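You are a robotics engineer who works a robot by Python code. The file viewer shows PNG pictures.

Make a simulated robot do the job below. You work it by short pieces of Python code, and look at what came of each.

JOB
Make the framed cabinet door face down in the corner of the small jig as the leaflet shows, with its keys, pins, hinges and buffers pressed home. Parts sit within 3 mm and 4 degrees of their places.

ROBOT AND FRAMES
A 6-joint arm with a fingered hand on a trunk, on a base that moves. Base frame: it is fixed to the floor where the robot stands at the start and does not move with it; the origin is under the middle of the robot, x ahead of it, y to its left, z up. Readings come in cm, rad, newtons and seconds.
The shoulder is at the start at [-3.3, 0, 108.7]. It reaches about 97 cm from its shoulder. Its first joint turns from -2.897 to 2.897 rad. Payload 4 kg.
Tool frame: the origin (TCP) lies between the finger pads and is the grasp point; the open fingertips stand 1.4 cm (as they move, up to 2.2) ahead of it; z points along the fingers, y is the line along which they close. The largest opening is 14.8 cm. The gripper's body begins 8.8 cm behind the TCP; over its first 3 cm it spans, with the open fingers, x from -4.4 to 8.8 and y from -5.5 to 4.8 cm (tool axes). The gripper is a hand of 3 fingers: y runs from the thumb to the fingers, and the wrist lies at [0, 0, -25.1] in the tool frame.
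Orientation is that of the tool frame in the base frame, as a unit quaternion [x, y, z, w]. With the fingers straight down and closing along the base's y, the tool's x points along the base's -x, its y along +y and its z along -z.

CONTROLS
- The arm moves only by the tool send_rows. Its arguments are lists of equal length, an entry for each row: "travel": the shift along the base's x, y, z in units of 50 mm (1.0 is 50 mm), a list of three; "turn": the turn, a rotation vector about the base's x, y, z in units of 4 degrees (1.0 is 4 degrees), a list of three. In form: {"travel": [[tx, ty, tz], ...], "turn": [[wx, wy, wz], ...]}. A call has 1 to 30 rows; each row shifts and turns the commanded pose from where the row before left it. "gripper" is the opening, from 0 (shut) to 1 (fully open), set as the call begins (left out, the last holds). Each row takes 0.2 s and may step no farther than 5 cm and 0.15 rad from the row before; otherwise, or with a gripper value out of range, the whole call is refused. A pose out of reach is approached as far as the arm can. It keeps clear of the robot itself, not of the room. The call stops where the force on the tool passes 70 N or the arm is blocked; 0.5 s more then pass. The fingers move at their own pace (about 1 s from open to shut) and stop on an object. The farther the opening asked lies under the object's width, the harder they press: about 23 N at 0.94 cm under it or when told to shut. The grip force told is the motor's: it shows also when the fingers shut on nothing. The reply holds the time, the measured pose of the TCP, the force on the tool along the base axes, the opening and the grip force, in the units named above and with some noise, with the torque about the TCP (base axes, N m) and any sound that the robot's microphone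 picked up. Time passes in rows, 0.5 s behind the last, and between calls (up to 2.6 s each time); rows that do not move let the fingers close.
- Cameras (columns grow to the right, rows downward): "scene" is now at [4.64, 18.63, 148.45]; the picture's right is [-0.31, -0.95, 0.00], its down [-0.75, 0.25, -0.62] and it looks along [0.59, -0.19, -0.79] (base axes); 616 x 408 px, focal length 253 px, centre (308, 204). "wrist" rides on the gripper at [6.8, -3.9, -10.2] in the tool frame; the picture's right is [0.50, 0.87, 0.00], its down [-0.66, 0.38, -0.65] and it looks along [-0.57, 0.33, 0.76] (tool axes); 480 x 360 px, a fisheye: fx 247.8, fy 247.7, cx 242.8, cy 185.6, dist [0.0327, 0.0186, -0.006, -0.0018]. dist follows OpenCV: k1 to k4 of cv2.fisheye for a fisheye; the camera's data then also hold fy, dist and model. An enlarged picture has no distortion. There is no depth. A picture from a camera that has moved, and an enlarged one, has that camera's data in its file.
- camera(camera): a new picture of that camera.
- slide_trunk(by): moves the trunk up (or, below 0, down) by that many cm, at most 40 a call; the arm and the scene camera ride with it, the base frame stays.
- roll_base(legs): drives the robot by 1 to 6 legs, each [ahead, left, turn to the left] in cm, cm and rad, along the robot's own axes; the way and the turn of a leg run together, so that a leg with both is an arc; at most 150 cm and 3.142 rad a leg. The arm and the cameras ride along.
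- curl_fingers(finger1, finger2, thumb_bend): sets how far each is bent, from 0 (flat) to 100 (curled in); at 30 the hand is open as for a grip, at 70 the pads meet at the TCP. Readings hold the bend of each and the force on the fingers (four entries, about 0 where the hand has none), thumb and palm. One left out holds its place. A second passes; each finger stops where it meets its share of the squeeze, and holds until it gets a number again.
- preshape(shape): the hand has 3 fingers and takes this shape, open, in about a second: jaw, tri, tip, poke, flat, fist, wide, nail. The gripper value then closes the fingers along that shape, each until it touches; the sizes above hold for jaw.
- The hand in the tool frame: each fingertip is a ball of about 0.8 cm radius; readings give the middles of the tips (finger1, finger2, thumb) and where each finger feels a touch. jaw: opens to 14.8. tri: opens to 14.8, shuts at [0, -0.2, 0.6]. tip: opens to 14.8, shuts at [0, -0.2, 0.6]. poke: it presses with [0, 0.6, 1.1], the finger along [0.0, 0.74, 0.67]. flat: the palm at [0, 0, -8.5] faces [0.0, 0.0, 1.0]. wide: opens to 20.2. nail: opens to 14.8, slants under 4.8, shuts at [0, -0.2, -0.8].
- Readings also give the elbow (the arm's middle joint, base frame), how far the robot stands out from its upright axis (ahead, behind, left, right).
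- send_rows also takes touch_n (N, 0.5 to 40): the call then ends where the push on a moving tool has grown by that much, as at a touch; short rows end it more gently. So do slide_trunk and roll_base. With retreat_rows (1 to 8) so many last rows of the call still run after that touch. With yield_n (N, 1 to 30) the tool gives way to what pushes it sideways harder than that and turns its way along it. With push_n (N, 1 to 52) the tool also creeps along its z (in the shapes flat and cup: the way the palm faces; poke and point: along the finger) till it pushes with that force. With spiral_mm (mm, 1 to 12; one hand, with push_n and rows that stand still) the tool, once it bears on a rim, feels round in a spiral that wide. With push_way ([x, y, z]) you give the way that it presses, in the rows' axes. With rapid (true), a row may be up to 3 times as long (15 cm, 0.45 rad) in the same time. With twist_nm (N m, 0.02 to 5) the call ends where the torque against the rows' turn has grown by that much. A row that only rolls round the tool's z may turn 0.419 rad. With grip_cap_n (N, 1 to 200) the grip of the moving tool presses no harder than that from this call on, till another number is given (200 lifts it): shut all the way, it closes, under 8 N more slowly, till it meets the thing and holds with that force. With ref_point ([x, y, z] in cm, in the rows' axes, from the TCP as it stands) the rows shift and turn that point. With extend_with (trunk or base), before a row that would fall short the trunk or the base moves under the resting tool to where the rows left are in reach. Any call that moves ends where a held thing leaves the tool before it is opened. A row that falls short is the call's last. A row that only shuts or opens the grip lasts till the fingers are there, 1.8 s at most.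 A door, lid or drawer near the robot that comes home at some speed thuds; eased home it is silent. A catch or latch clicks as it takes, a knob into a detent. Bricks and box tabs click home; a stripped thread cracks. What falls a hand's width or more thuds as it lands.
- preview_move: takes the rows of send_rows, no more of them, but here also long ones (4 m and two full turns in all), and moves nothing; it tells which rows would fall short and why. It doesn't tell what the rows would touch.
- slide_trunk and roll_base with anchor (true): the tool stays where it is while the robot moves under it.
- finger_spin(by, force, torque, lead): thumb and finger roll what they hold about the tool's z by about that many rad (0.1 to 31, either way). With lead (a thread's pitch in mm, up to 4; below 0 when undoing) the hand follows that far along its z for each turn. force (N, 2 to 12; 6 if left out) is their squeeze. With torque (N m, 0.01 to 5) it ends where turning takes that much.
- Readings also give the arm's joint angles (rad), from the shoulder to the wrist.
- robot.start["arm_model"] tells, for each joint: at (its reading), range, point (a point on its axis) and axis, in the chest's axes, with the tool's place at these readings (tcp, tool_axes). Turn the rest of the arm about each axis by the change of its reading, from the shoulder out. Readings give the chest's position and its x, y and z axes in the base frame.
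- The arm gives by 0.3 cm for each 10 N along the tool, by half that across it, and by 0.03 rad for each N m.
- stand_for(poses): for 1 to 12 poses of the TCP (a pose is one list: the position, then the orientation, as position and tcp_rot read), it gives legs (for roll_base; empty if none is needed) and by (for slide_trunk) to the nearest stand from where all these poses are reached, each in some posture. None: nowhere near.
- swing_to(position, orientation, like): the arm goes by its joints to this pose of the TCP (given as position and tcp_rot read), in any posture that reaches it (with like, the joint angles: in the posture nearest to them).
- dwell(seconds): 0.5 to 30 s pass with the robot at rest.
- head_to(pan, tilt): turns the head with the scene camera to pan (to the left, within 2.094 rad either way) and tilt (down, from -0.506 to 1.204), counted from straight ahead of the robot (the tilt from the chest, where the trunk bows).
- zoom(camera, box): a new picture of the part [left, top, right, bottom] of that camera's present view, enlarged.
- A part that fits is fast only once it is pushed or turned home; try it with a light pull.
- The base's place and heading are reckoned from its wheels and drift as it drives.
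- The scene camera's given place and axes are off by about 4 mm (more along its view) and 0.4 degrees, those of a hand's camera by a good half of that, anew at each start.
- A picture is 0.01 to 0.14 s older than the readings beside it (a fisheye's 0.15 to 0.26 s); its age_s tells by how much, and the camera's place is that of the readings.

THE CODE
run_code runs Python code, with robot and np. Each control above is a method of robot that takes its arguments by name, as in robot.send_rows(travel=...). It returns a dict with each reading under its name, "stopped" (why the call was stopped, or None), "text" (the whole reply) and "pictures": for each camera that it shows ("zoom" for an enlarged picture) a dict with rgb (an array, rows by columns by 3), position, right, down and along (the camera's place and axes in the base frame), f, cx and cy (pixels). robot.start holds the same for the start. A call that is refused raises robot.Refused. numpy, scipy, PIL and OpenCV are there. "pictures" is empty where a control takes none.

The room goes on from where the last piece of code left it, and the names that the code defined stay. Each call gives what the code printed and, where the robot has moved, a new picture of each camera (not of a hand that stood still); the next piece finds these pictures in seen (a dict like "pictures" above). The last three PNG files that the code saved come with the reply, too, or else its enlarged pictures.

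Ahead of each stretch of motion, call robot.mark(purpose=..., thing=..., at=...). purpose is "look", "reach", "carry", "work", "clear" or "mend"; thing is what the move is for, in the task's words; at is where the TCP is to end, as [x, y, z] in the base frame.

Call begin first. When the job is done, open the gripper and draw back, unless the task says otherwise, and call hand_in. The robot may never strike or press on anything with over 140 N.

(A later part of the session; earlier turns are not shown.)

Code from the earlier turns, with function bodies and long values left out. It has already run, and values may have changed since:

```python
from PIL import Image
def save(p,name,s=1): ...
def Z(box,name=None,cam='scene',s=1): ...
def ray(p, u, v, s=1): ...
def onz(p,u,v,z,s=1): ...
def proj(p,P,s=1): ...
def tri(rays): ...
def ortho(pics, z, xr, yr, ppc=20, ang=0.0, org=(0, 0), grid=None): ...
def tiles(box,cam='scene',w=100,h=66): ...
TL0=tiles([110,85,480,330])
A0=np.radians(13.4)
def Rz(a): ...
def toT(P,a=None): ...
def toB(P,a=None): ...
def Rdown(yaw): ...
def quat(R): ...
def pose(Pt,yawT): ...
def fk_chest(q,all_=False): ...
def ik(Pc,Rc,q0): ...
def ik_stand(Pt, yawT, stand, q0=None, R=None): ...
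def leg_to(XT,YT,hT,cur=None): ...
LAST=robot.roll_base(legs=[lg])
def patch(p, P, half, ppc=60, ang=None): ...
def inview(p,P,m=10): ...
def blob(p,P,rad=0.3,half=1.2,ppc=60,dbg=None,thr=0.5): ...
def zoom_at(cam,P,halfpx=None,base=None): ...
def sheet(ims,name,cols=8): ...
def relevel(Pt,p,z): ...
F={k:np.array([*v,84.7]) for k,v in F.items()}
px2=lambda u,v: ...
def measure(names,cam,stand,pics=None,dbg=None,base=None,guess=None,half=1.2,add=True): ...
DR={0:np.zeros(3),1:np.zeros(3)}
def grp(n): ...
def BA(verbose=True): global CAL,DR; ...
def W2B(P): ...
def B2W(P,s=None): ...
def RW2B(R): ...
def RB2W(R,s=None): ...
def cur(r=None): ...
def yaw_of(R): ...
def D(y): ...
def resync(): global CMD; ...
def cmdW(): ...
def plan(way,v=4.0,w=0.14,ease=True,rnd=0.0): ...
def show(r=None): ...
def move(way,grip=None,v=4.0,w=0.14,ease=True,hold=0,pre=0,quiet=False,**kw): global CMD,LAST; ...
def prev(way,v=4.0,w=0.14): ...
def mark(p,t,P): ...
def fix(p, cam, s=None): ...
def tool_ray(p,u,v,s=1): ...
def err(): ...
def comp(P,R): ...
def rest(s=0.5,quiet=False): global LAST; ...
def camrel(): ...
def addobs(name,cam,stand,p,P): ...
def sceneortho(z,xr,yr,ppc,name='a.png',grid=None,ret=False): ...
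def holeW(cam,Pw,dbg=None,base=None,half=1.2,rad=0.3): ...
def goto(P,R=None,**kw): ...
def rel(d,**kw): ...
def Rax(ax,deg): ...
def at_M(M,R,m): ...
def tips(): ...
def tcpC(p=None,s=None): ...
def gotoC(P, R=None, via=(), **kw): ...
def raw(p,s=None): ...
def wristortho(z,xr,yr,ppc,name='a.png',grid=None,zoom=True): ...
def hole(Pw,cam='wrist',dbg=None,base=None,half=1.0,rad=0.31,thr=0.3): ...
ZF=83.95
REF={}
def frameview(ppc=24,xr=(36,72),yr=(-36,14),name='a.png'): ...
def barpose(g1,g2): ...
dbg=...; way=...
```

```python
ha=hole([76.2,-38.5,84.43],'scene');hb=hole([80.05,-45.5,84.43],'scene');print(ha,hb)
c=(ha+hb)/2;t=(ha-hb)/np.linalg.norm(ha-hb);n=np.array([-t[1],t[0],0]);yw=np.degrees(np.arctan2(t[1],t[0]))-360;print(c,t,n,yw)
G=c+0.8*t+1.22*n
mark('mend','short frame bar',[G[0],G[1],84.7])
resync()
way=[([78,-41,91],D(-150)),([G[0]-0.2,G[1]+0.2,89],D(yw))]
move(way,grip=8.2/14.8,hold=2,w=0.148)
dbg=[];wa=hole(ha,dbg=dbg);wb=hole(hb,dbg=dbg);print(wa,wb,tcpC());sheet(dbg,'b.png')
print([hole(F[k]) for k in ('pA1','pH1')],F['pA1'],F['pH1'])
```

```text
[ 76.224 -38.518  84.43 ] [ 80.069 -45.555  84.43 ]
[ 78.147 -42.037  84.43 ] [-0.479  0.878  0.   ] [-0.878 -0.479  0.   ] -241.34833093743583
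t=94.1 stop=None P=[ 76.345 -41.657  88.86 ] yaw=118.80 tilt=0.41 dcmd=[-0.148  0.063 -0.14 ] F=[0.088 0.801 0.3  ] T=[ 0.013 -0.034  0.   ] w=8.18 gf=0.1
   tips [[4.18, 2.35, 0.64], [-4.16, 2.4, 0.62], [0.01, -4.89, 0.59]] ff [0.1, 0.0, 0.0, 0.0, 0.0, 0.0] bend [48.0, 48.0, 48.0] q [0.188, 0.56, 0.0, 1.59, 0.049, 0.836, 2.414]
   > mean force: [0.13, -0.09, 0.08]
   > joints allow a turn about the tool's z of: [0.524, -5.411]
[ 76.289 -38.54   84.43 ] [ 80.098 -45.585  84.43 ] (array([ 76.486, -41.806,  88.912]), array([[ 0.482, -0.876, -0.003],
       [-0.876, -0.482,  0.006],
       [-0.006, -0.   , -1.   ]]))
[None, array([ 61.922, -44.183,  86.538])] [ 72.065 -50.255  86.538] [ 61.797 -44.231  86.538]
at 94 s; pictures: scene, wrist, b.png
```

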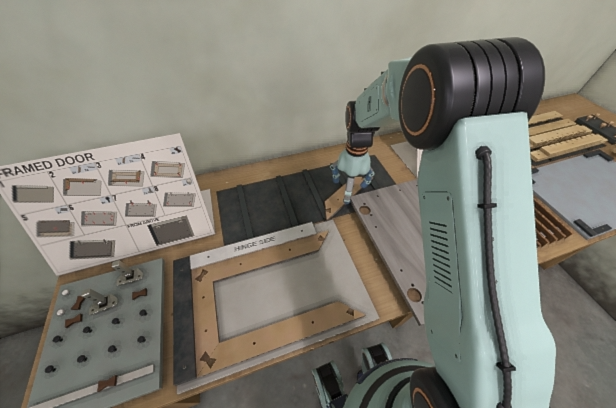

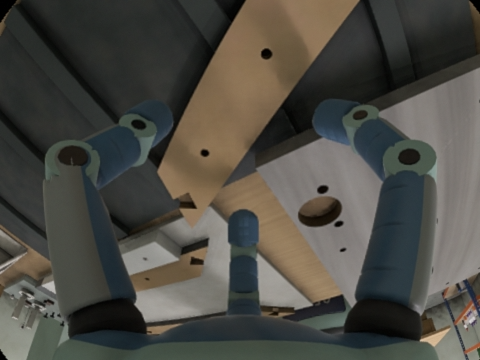

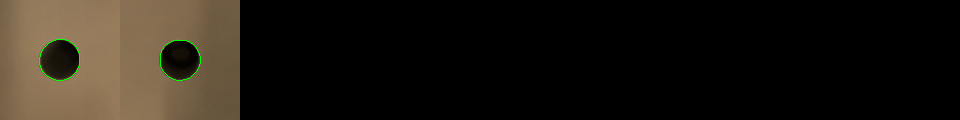

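```python
F['xa:1']=ha;F['xa:2']=hb
gotoC([G[0]+0.05,G[1]-0.03,84.68],D(yw),v=1.0,touch_n=3)
if not LAST['stopped']:
    move([],grip=0.0,hold=5,grip_cap_n=10)
    print(tips())
Z([200,150,290,240],'a.png',cam='wrist',s=2);
```

```text
t=96.3 stop=None P=[ 76.829 -41.782  84.64 ] yaw=118.95 tilt=0.00 dcmd=[0.227 0.018 0.012] F=[ 0.51  -0.019  0.1  ] T=[-0.024 -0.015 -0.02 ] w=8.18 gf=0.1
   tips [[4.18, 2.35, 0.64], [-4.16, 2.4, 0.62], [0.01, -4.89, 0.59]] ff [0.1, 0.0, 0.0, 0.0, 0.0, 0.0] bend [48.0, 48.0, 48.0] q [0.183, 0.635, 0.0, 1.592, 0.042, 0.756, 2.419]
   > joints allow a turn about the tool's z of: [0.524, -5.411]
   tcpC [ 76.727 -41.909  84.647] yaw 118.98 zaxis [ 0.001 -0.001 -1.   ]
t=98.2 stop=None P=[ 76.819 -41.78   84.62 ] yaw=118.95 tilt=0.00 dcmd=[ 0.218  0.02  -0.008] F=[ 0.472 -1.038 -0.2  ] T=[-0.01   0.002  0.02 ] w=6.09 gf=10.4
   tips [[2.38, 1.94, 0.51], [-2.65, 1.93, 0.4], [-0.02, -4.26, 0.55]] ff [6.9, 4.8, 0.1, 0.0, 11.8, 0.0] bend [59.0, 57.0, 51.0] q [0.183, 0.635, 0.0, 1.592, 0.042, 0.756, 2.419]
   > mean force: [-0.09, -0.04, -0.02]
   > touch: [[2.25, 1.35, 0.47], [-2.63, 1.29, 0.39], [-0.02, -3.74, 0.66]]
   > joints allow a turn about the tool's z of: [0.524, -5.411]
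[[ 76.274 -44.802  84.11 ]
 [ 73.847 -40.396  84.22 ]
 [ 80.537 -39.7    84.07 ]]
at 98 s; pictures: scene, wrist, a.png
```

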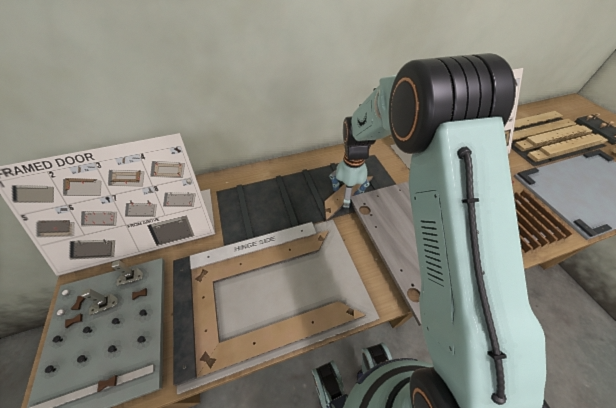

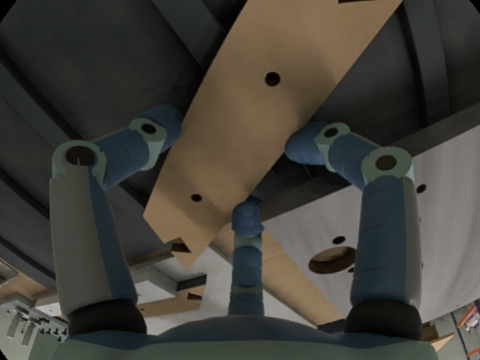

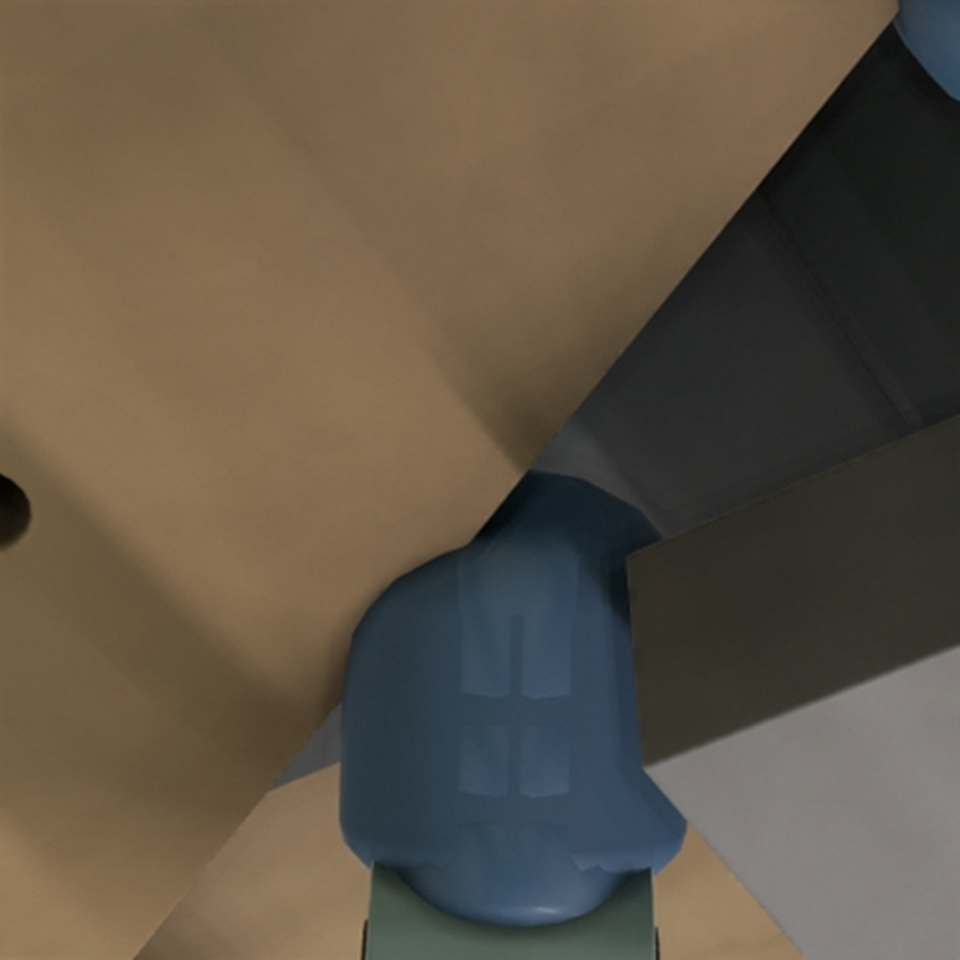

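```python
mark('carry','short frame bar',[52.95,-30.15,84.4])
resync();P0=cur()[0]
way=[(P0-0.5*n+[0,0,1.5],None),(P0-0.8*n+[0,0,4.6],None),([70,-36,89.5],D(138)),([57,-31.5,88.8],D(176)),([52.95,-30.9,86.3],D(180))]
prev(way,v=2.8)
move(way,hold=2,v=2.8,w=0.12)
P,R=tcpC();dbg=[];print(P)
for x in (4.8,-3.2):
    g=P+R@[x,-1.3,0.2];print(g,hole(g,dbg=dbg),hole(g,'scene',dbg=dbg))
print([hole(REF[k]) for k in ('Ha','Hb','Fa','Fb')])
sheet(dbg,'b.png')
sceneortho(86.1,(38,72),(-40,-10),24,grid=2)
```

```text
13 every row is in reach
fingertips at the last pose, as now bent (base frame): [[61.3, -19.2, 85.9], [56.5, -20.4, 85.9], [57.7, -13.7, 85.7]]
t=101.7 stop=None P=[ 52.874 -31.007  86.48 ] yaw=179.81 tilt=0.11 dcmd=[-0.076 -0.107  0.18 ] F=[-0.352  1.112 -1.3  ] T=[-0.017 -0.027  0.01 ] w=6.02 gf=10.1
   tips [[2.16, 1.88, 0.47], [-2.52, 1.78, 0.43], [0.01, -4.35, 0.59]] ff [7.7, 5.6, 0.0, 0.1, 13.3, 0.0] bend [59.0, 58.0, 51.0] q [-0.019, 0.176, 0.0, 2.468, -0.014, 0.337, 1.6]
   > mean force: [-0.2, -0.09, -1.01]
   > touch: [[2.17, 1.2, 0.55], [-2.45, 1.2, 0.44], [-0.01, -3.9, 0.62]]
   > joints allow a turn about the tool's z of: [1.396, -4.538]
[ 52.799 -31.145  86.391]
[ 57.603 -29.862  86.192] [ 57.57  -29.801  86.192] [ 56.731 -28.825  86.192]
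[ 49.603 -29.834  86.188] [ 49.587 -29.753  86.188] [ 49.508 -29.876  86.188]
[None, None, None, array([ 43.612, -18.475,  83.95 ])]
at 102 s; pictures: scene, wrist, b.png, a.png
```

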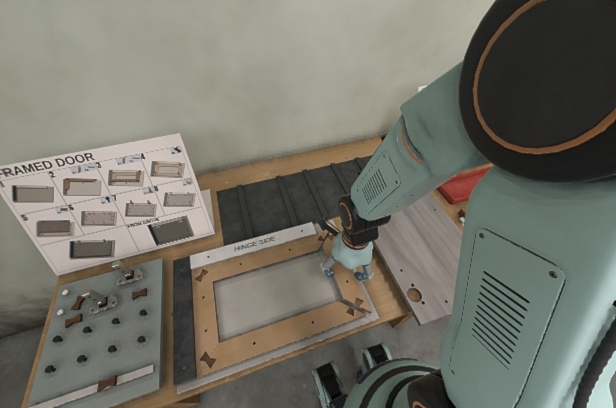

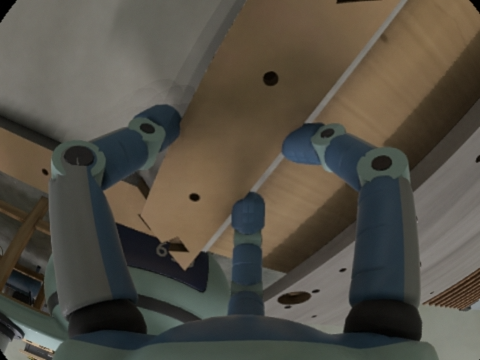

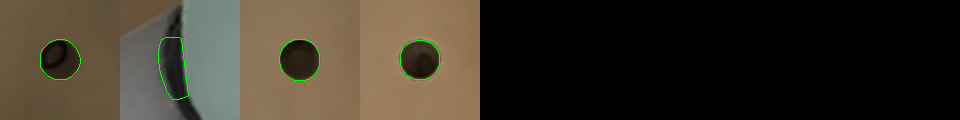

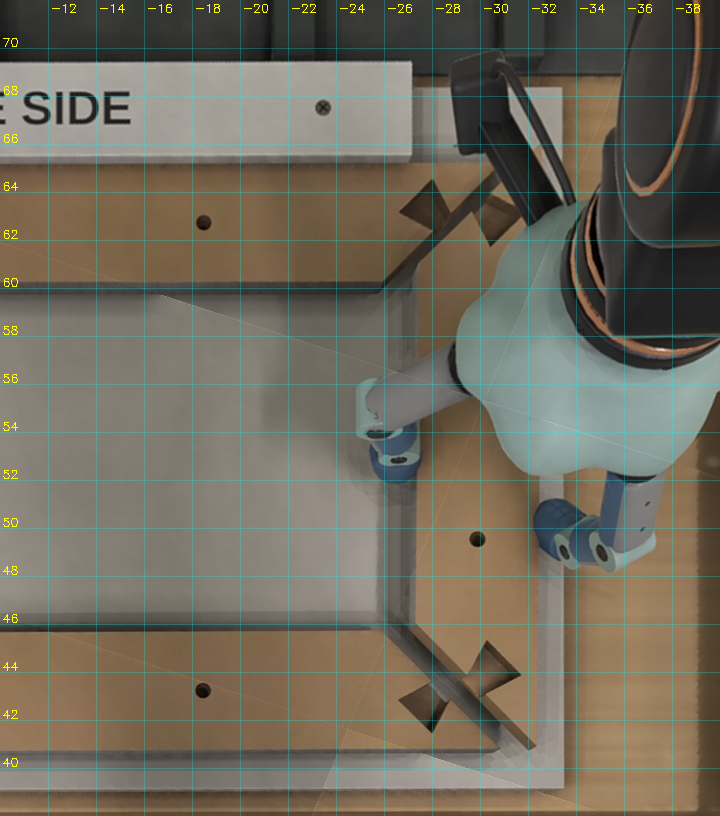

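```python
resync();P0,R0=cur()
move([(P0+[0.25,0.4,-1.3],Rax([0,0,1],0.44)@R0)],v=1.0,quiet=True)
rel([0,0,-1.3],v=0.25,ease=False,touch_n=2.5)
rest(0.5,True);print(tcpC()[0])
barpose((57.75,-29.5),(49.75,-29.5))
sceneortho(ZF,(38,70),(-40,-14),32,grid=None)
```

```text
t=104.4 stop=stopped in row 6: the force on the tool changed by as much as was asked; the commanded pose now lies on the row's line, as far along as the tool got P=[ 53.221 -30.628  84.34 ] yaw=-179.73 tilt=0.47 dcmd=[ 0.097 -0.02   0.46 ] F=[-0.097  0.023  1.   ] T=[ 0.068  0.025 -0.04 ] w=6.07 gf=10.2
   tips [[2.17, 1.76, 0.36], [-2.57, 1.8, 0.38], [-0.06, -4.42, 0.57]] ff [8.3, 5.5, 0.0, 0.1, 14.6, 0.1] bend [60.0, 58.0, 50.0] q [-0.035, 0.244, 0.0, 2.466, -0.033, 0.262, 1.627]
   > touch: [[2.3, 1.23, 0.43], [-2.6, 1.11, 0.35], [-0.04, -4.03, 0.61]]
   > joints allow a turn about the tool's z of: [1.396, -4.538]
   > stopped in row 6: the force on the tool changed by as much as was asked; the commanded pose now lies on the row's line, as far along as the tool got
[ 53.265 -30.606  84.351]
wrist [ 57.974 -29.203  83.95 ] [ 49.856 -29.188  83.95 ] ang -0.1 scene [ 58.702 -28.256  83.95 ] [ 49.781 -29.398  83.95 ]
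at 105 s; pictures: scene, wrist, a.png
```

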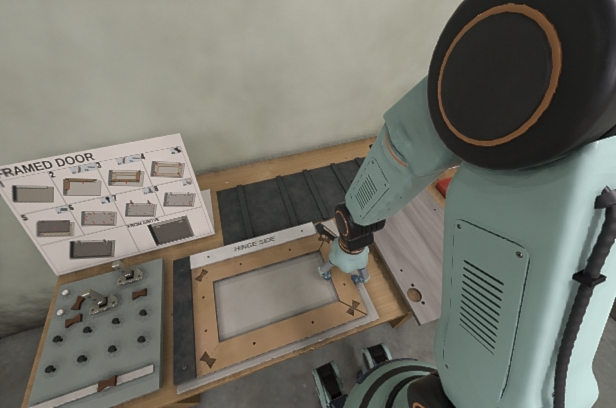

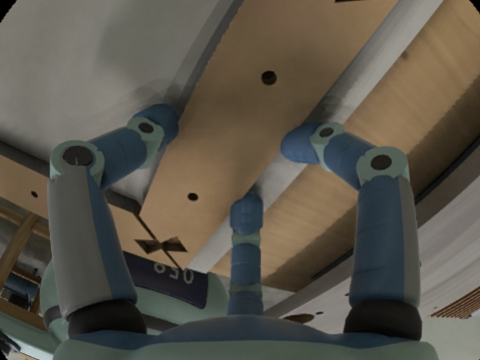

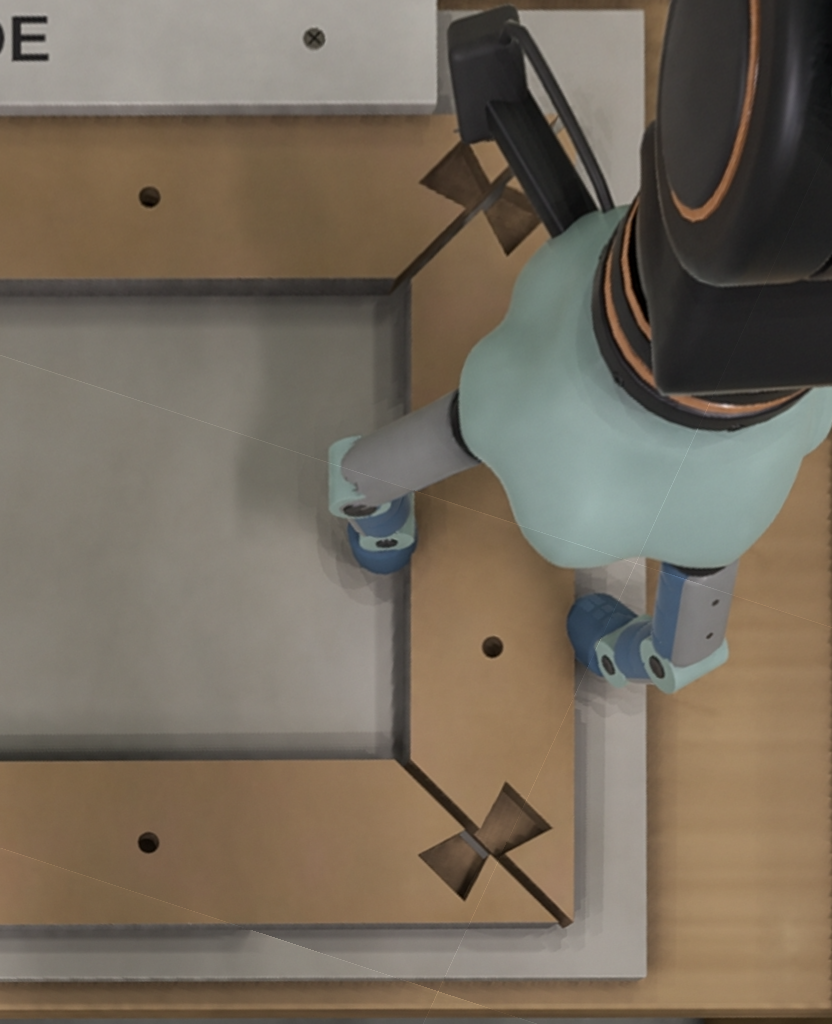

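```python
move([(cmdW()[0]+[0.0,0.43,0.06],Rax([0,0,1],0.1)@cmdW()[1])],v=0.15,ease=False,hold=2)
print([hole([*g,ZF],'scene') for g in ((49.75,-28.95),(43.66,-18.65),(63.85,-18.65),(43.6,-4.6))])
sceneortho(ZF,(38,70),(-40,-14),32,grid=None)
```

```text
t=106.0 stop=None P=[ 53.264 -30.145  84.38 ] yaw=-179.73 tilt=0.51 dcmd=[ 0.043  0.053 -0.02 ] F=[ 0.639 -0.769 -0.7  ] T=[-0.014 -0.017 -0.02 ] w=6.09 gf=10.9
   tips [[2.17, 1.76, 0.36], [-2.57, 1.8, 0.38], [-0.06, -4.42, 0.57]] ff [8.4, 5.7, 0.0, 0.1, 13.9, 0.0] bend [60.0, 58.0, 50.0] q [-0.051, 0.243, 0.0, 2.466, -0.049, 0.265, 1.656]
   > mean force: [0.48, -0.37, -1.03]
   > touch: [[2.22, 1.13, 0.41], [-2.56, 1.07, 0.38], [0.05, -4.04, 0.61]]
   > joints allow a turn about the tool's z of: [1.396, -4.538]
[array([ 49.818, -28.977,  83.95 ]), array([ 43.665, -18.644,  83.95 ]), array([ 63.847, -18.674,  83.95 ]), array([43.599, -4.588, 83.95 ])]
at 106 s; pictures: scene, wrist, a.png
```

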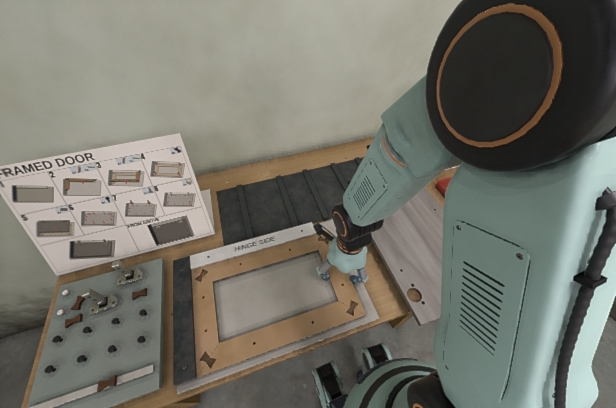

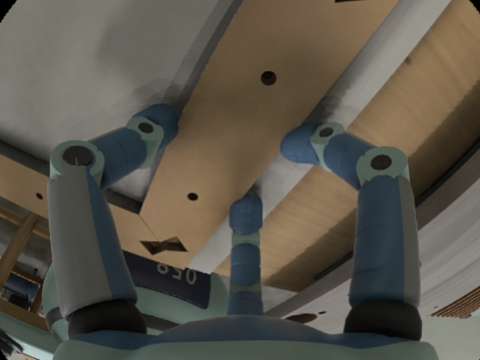

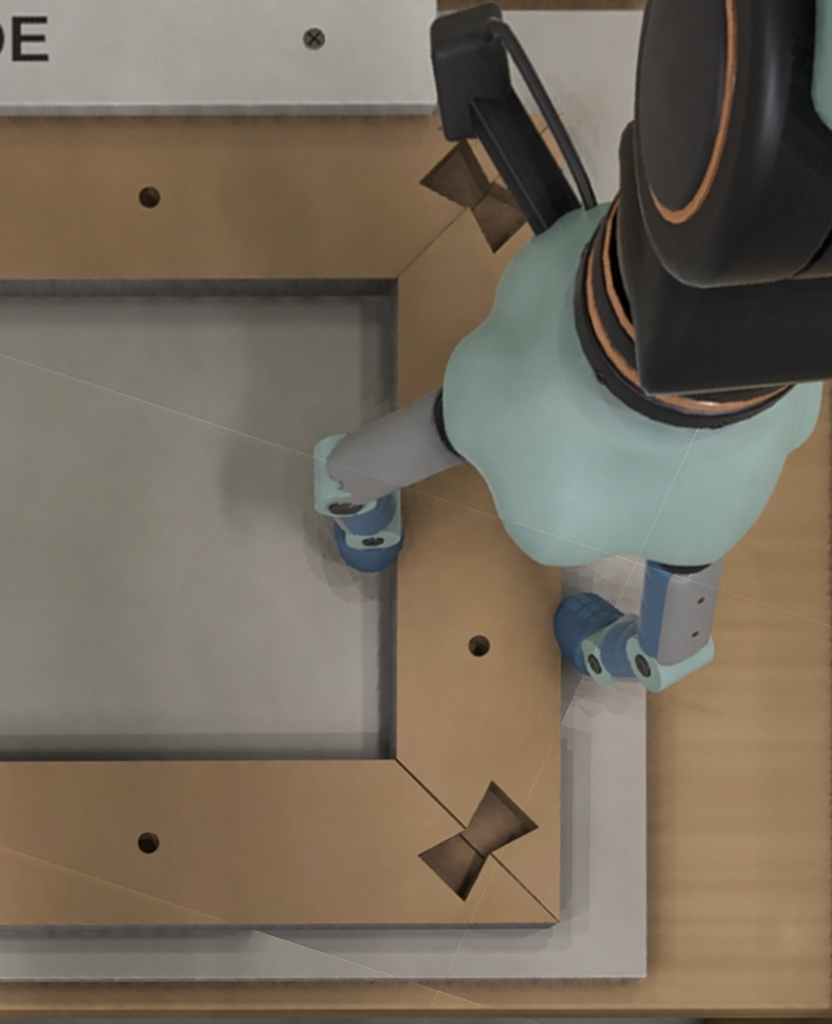

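```python
mark('clear','short frame bar',[54,-30,92])
rel([0,0,7.5],grip=8.0/14.8,pre=3,v=2.5,hold=1)
for k,g in {'Ha':(63.8,-4.65),'Hb':(63.85,-18.65),'La':(57.75,5.6),'Lb':(49.75,5.6),'Fa':(43.6,-4.65),'Fb':(43.65,-18.65),'Ra':(57.8,-28.95),'Rb':(49.8,-28.95)}.items():
    print(k,hole([*g,ZF],'scene'),hole([*g,ZF]))
sceneortho(ZF,(38,72),(-36,14),24)
sceneortho(84.7,(40,74),(12,43),34,name='b.png',grid=2)
```

```text
t=108.7 stop=None P=[ 53.169 -30.327  91.77 ] yaw=-179.73 tilt=0.47 dcmd=[-0.052 -0.13  -0.13 ] F=[ 0.389 -0.093 -0.5  ] T=[-0.002 -0.01   0.03 ] w=8.05 gf=0.2
   tips [[4.24, 2.5, 0.59], [-4.13, 2.38, 0.57], [0.0, -4.84, 0.59]] ff [0.0, 0.1, 0.0, 0.0, 0.0, 0.0] bend [48.0, 49.0, 48.0] q [-0.051, 0.017, 0.0, 2.436, -0.026, 0.518, 1.632]
   > joints allow a turn about the tool's z of: [1.396, -4.538]
Ha [63.811 -4.633 83.95 ] None
Hb [ 63.847 -18.681  83.95 ] None
La [57.744  5.631 83.95 ] None
Lb [49.716  5.621 83.95 ] None
Fa [43.594 -4.588 83.95 ] None
Fb [ 43.655 -18.646  83.95 ] None
Ra [ 57.813 -28.95   83.95 ] [ 57.956 -28.946  83.95 ]
Rb [ 49.784 -28.95   83.95 ] [ 49.893 -28.95   83.95 ]
at 109 s; pictures: scene, wrist, a.png, b.png
```

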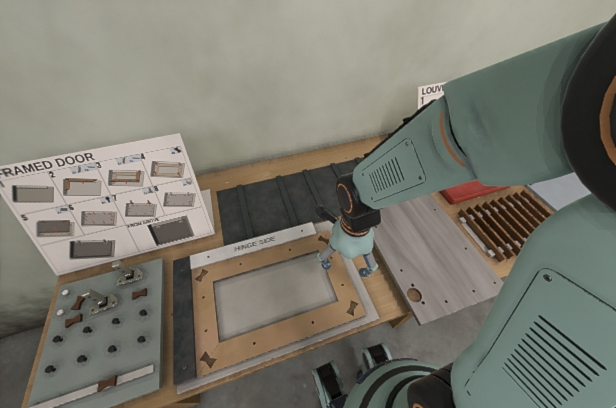

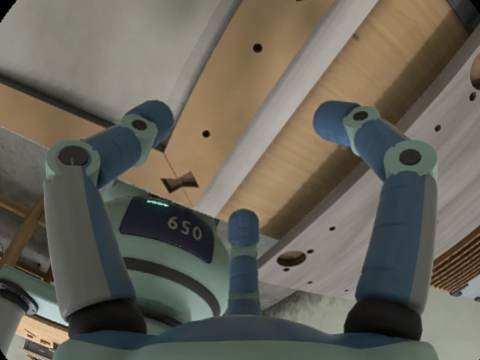

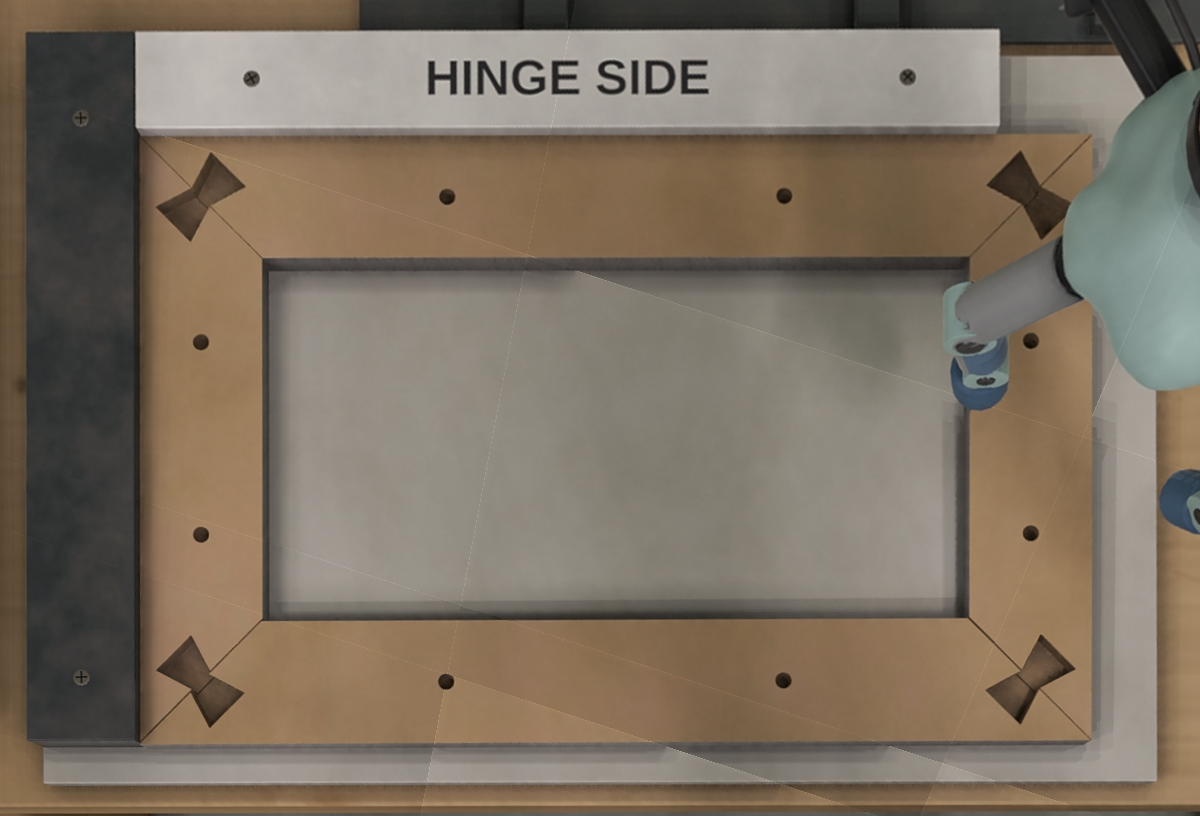

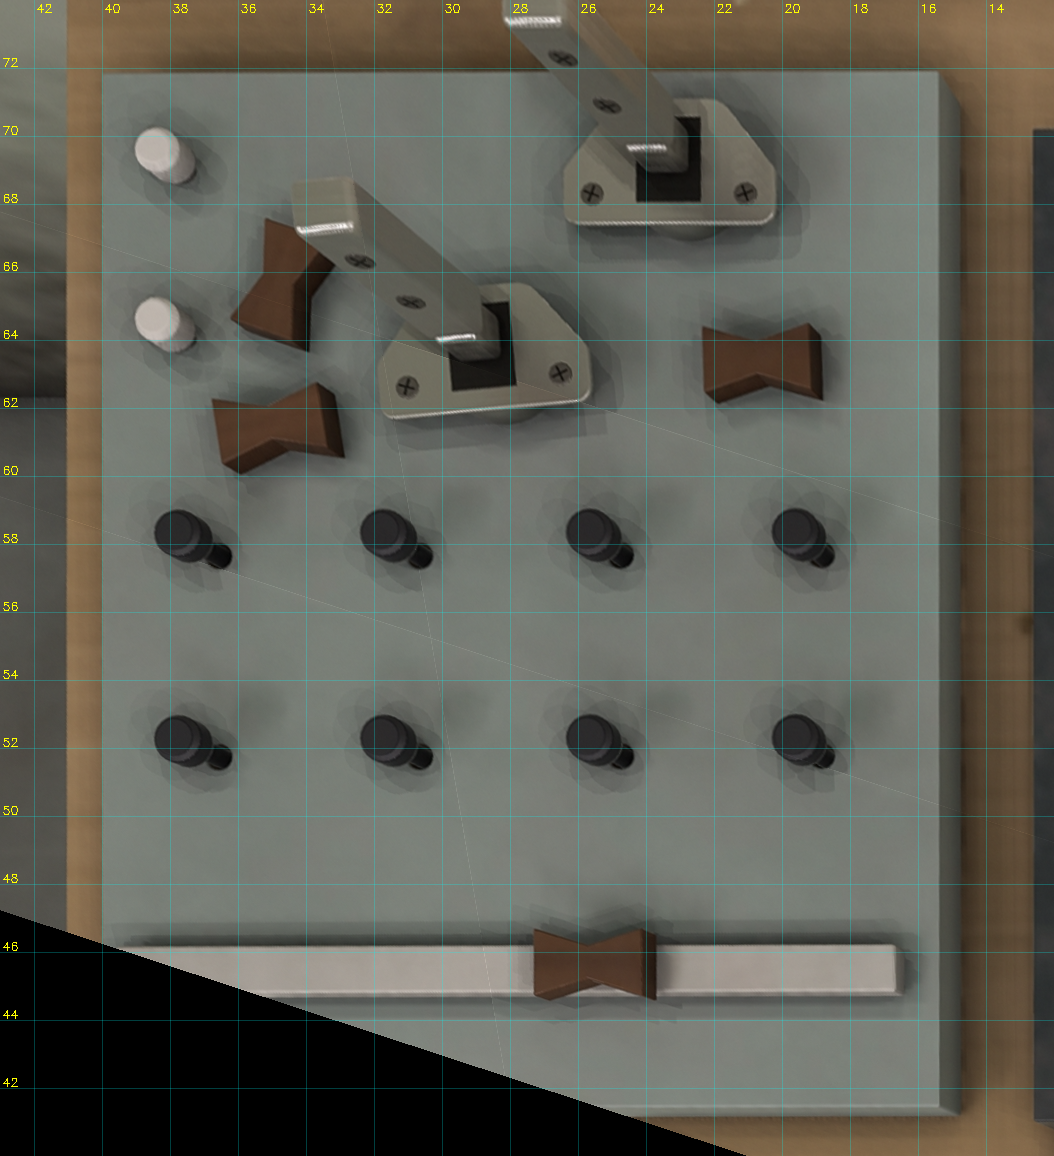

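```python
TLt1=sceneortho(84.7,(42,76),(14,42),20,name=None,ret=True)
TLt0=[fix(t,'scene',0) for t in TL0]
a=ortho(TLt0,84.7,(42,76),(14,42),34,A0,grid=2);Image.fromarray(a).save('a.png')
z=zoom_at('scene',W2B([45.6,25.7,84.7]),halfpx=24);save(z,'b.png',1.5)
z=zoom_at('scene',W2B([43.6,5.6,84]),halfpx=24);save(z,'c.png',1.5)
PK={}
for k,g in {'BL':(63.8,5.6),'FL':(43.65,5.6),'BR':(63.85,-28.95),'FR':(43.7,-28.95)}.items(): PK[k]=np.array([*g,ZF])
```

```text
at 109 s; pictures: a.png, b.png, c.png
```

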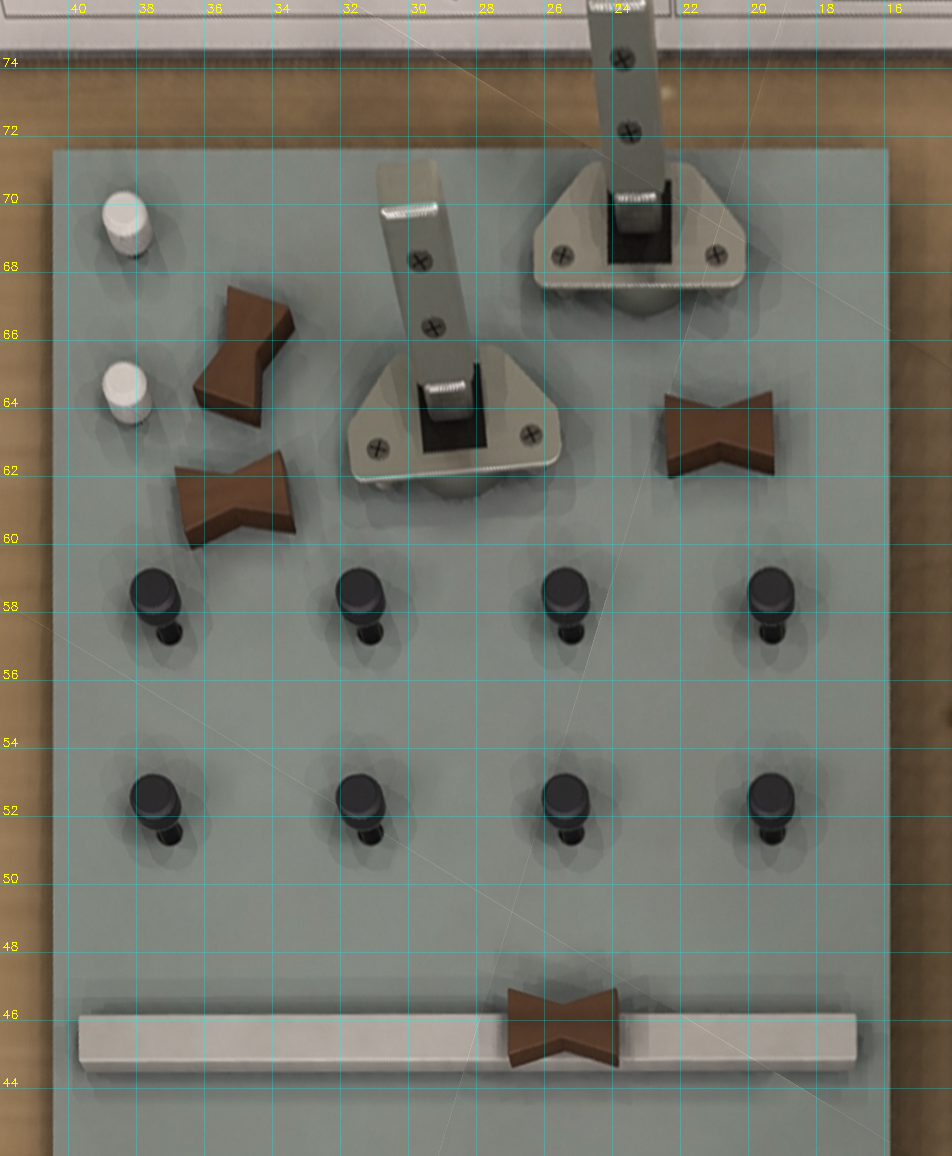

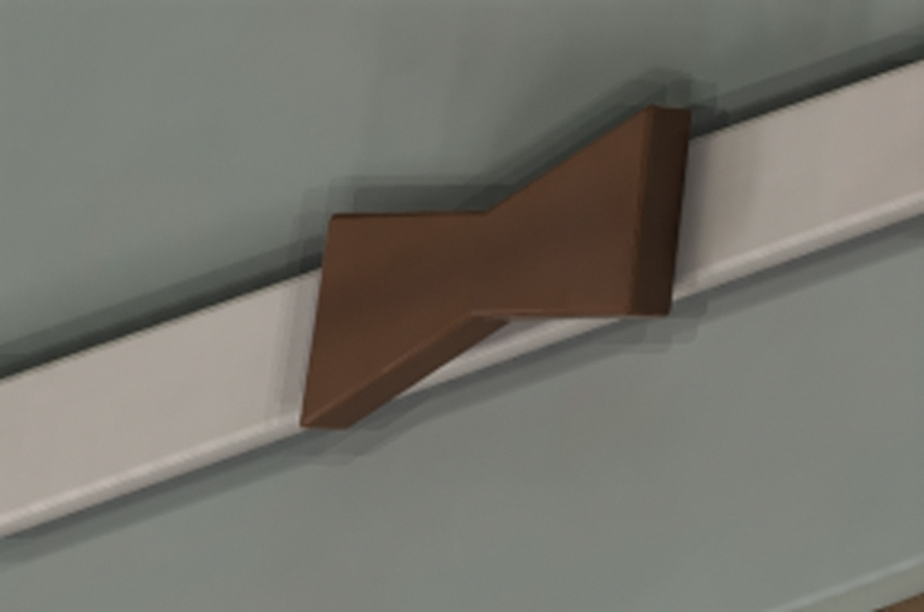

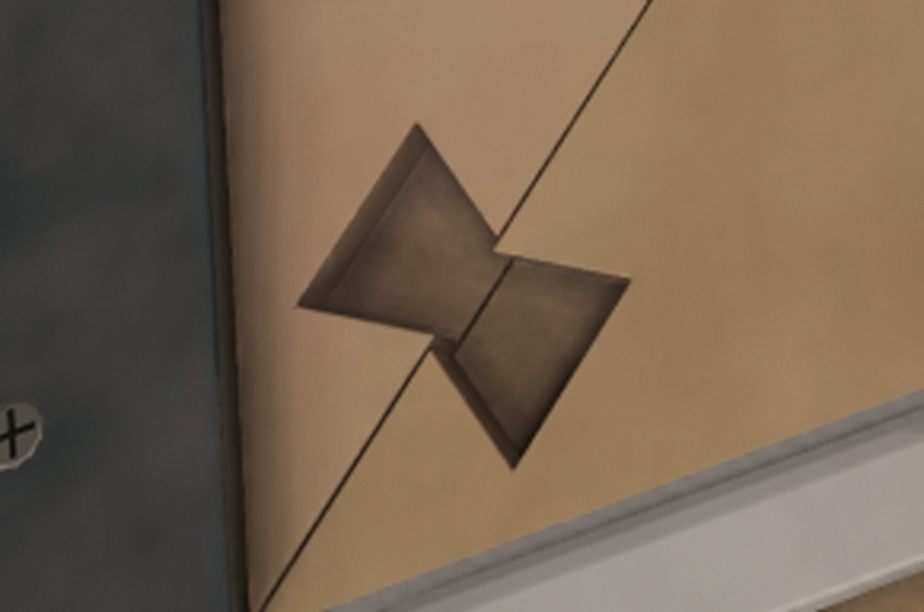

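```python
mark('reach','key',[44,5,91.8])
lg=leg_to(16,4,0);print(lg)
LAST=robot.roll_base(legs=[lg]);STAND=2;DR[2]=np.zeros(3);resync();show()
rest(0.5,True)
for k,g in {'Ha':(63.811,-4.633),'Hb':(63.847,-18.681),'La':(57.744,5.631),'Lb':(49.716,5.621),'Fa':(43.594,-4.588),'Fb':(43.655,-18.646),'Ra':(57.813,-28.95),'Rb':(49.784,-28.95)}.items(): REF[k]=np.array([*g,ZF])
REF['wsL']=np.array([68.325,3.341,84.634]);REF['wsR']=np.array([68.382,-23.713,84.634])
def register(refs,half=1.6,apply=True):
    A=[];B=[];N=[]
    for k,P in refs.items():
        h=hole(P,'scene',half=half)
        if h is not None: A.append(h[:2]);B.append(P[:2]);N.append(k)
    A=np.array(A);B=np.array(B)
    for it in range(3):
        a=A-A.mean(0);b=B-B.mean(0);th=np.arctan2((a[:,0]*b[:,1]-a[:,1]*b[:,0]).sum(),(a*b).sum());R2=Rz(th)[:2,:2];t=B.mean(0)-R2@A.mean(0)
        e=A@R2.T+t-B;ne=np.linalg.norm(e,axis=1)
        if ne.max()>0.15 and len(A)>3:
            i=ne.argmax();print('drop',N.pop(i),ne.max());A=np.delete(A,i,0);B=np.delete(B,i,0)
        else: break
    print('reg',np.degrees(th),t,'scale',np.sqrt((a**2).sum()/(b**2).sum()),{k:tuple(np.round(x,2).tolist()) for k,x in zip(N,e)})
    if apply:
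        d=DR[STAND];tb=toB([*t,0]);n=Rz(th)@[d[0],d[1],0]+tb;DR[STAND]=np.array([n[0],n[1],d[2]+th])
register(REF);print(DR[2],B2W(LAST['robot x, y, heading'][:2]+[0]),tcpC()[0])
```

```text
[-9.152720139016605, 35.3008527103635, -0.001125880232759835]
t=112.2 stop=None P=[44.248  4.806 91.89 ] yaw=-179.73 tilt=0.51 dcmd=[0. 0. 0.] F=[-0.12  -0.074 -0.6  ] T=[-0.012 -0.007 -0.03 ] w=8.05 gf=0.0
   tips [[4.24, 2.5, 0.59], [-4.13, 2.38, 0.57], [0.0, -4.84, 0.59]] ff [0.1, 0.0, 0.0, 0.1, 0.1, 0.1] bend [48.0, 49.0, 48.0] q [-0.052, 0.019, 0.0, 2.435, -0.026, 0.518, 1.634]
drop wsR 0.6598348230286606
drop Hb 0.44245389343610597
reg -0.055008060808039334 [-0.205  0.843] scale 1.000933196299324 {'La': (-0.01, 0.01), 'Lb': (0.07, 0.03), 'Fa': (-0.01, -0.02), 'Fb': (-0.01, -0.02), 'Ra': (-0.02, -0.03), 'Rb': (-0.01, -0.02), 'wsL': (-0.02, 0.06)}
[-0.395  0.773 -0.001] [16.419  4.228  0.   ] [44.158  5.51  91.794]
at 113 s; pictures: scene, wrist, 741_zoom.png, 743_zoom.png, 745_zoom.png
```

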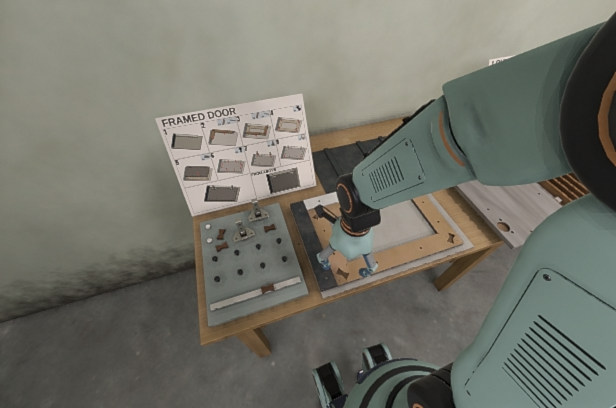

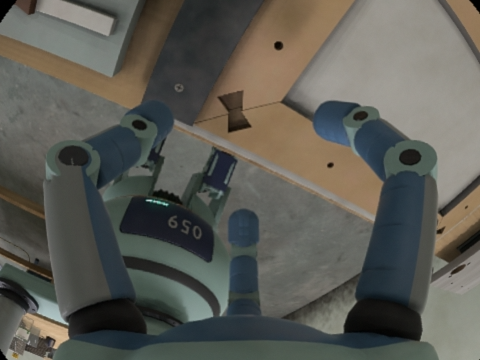

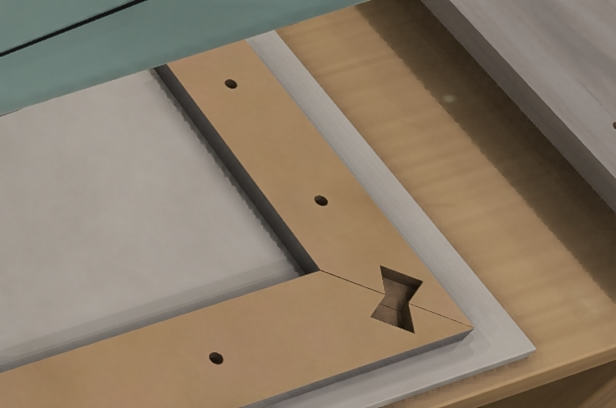

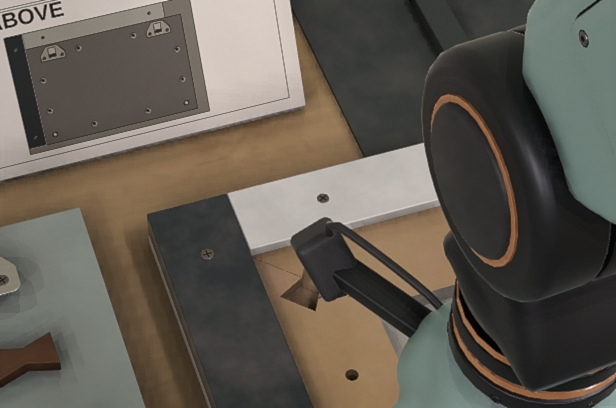

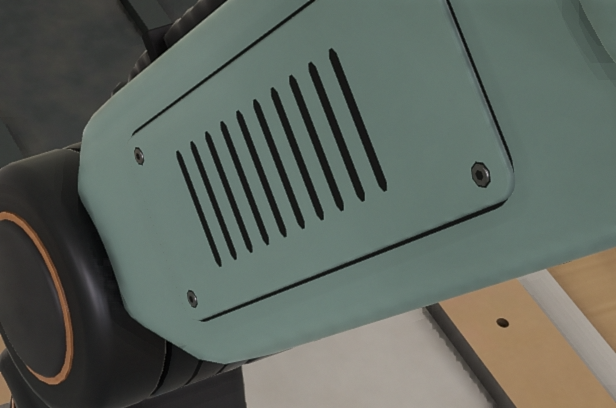

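```python
TLt2=sceneortho(84.7,(42,76),(14,42),34,name='a.png',grid=2,ret=True)
Image.fromarray(ortho(TLt1,84.7,(42,76),(14,42),34,A0,grid=2)).save('b.png')
C1=toT(TLt1[0]['position']);C2=toT(TLt2[0]['position']);print(C1,C2)
print(hole(REF['Lb']),hole(REF['Fa']))
```

```text
[ 30.196 -12.881 148.739] [ 21.155  22.907 148.739]
[49.865  5.84  83.95 ] [43.794 -4.306 83.95 ]
at 113 s; pictures: a.png, b.png
```

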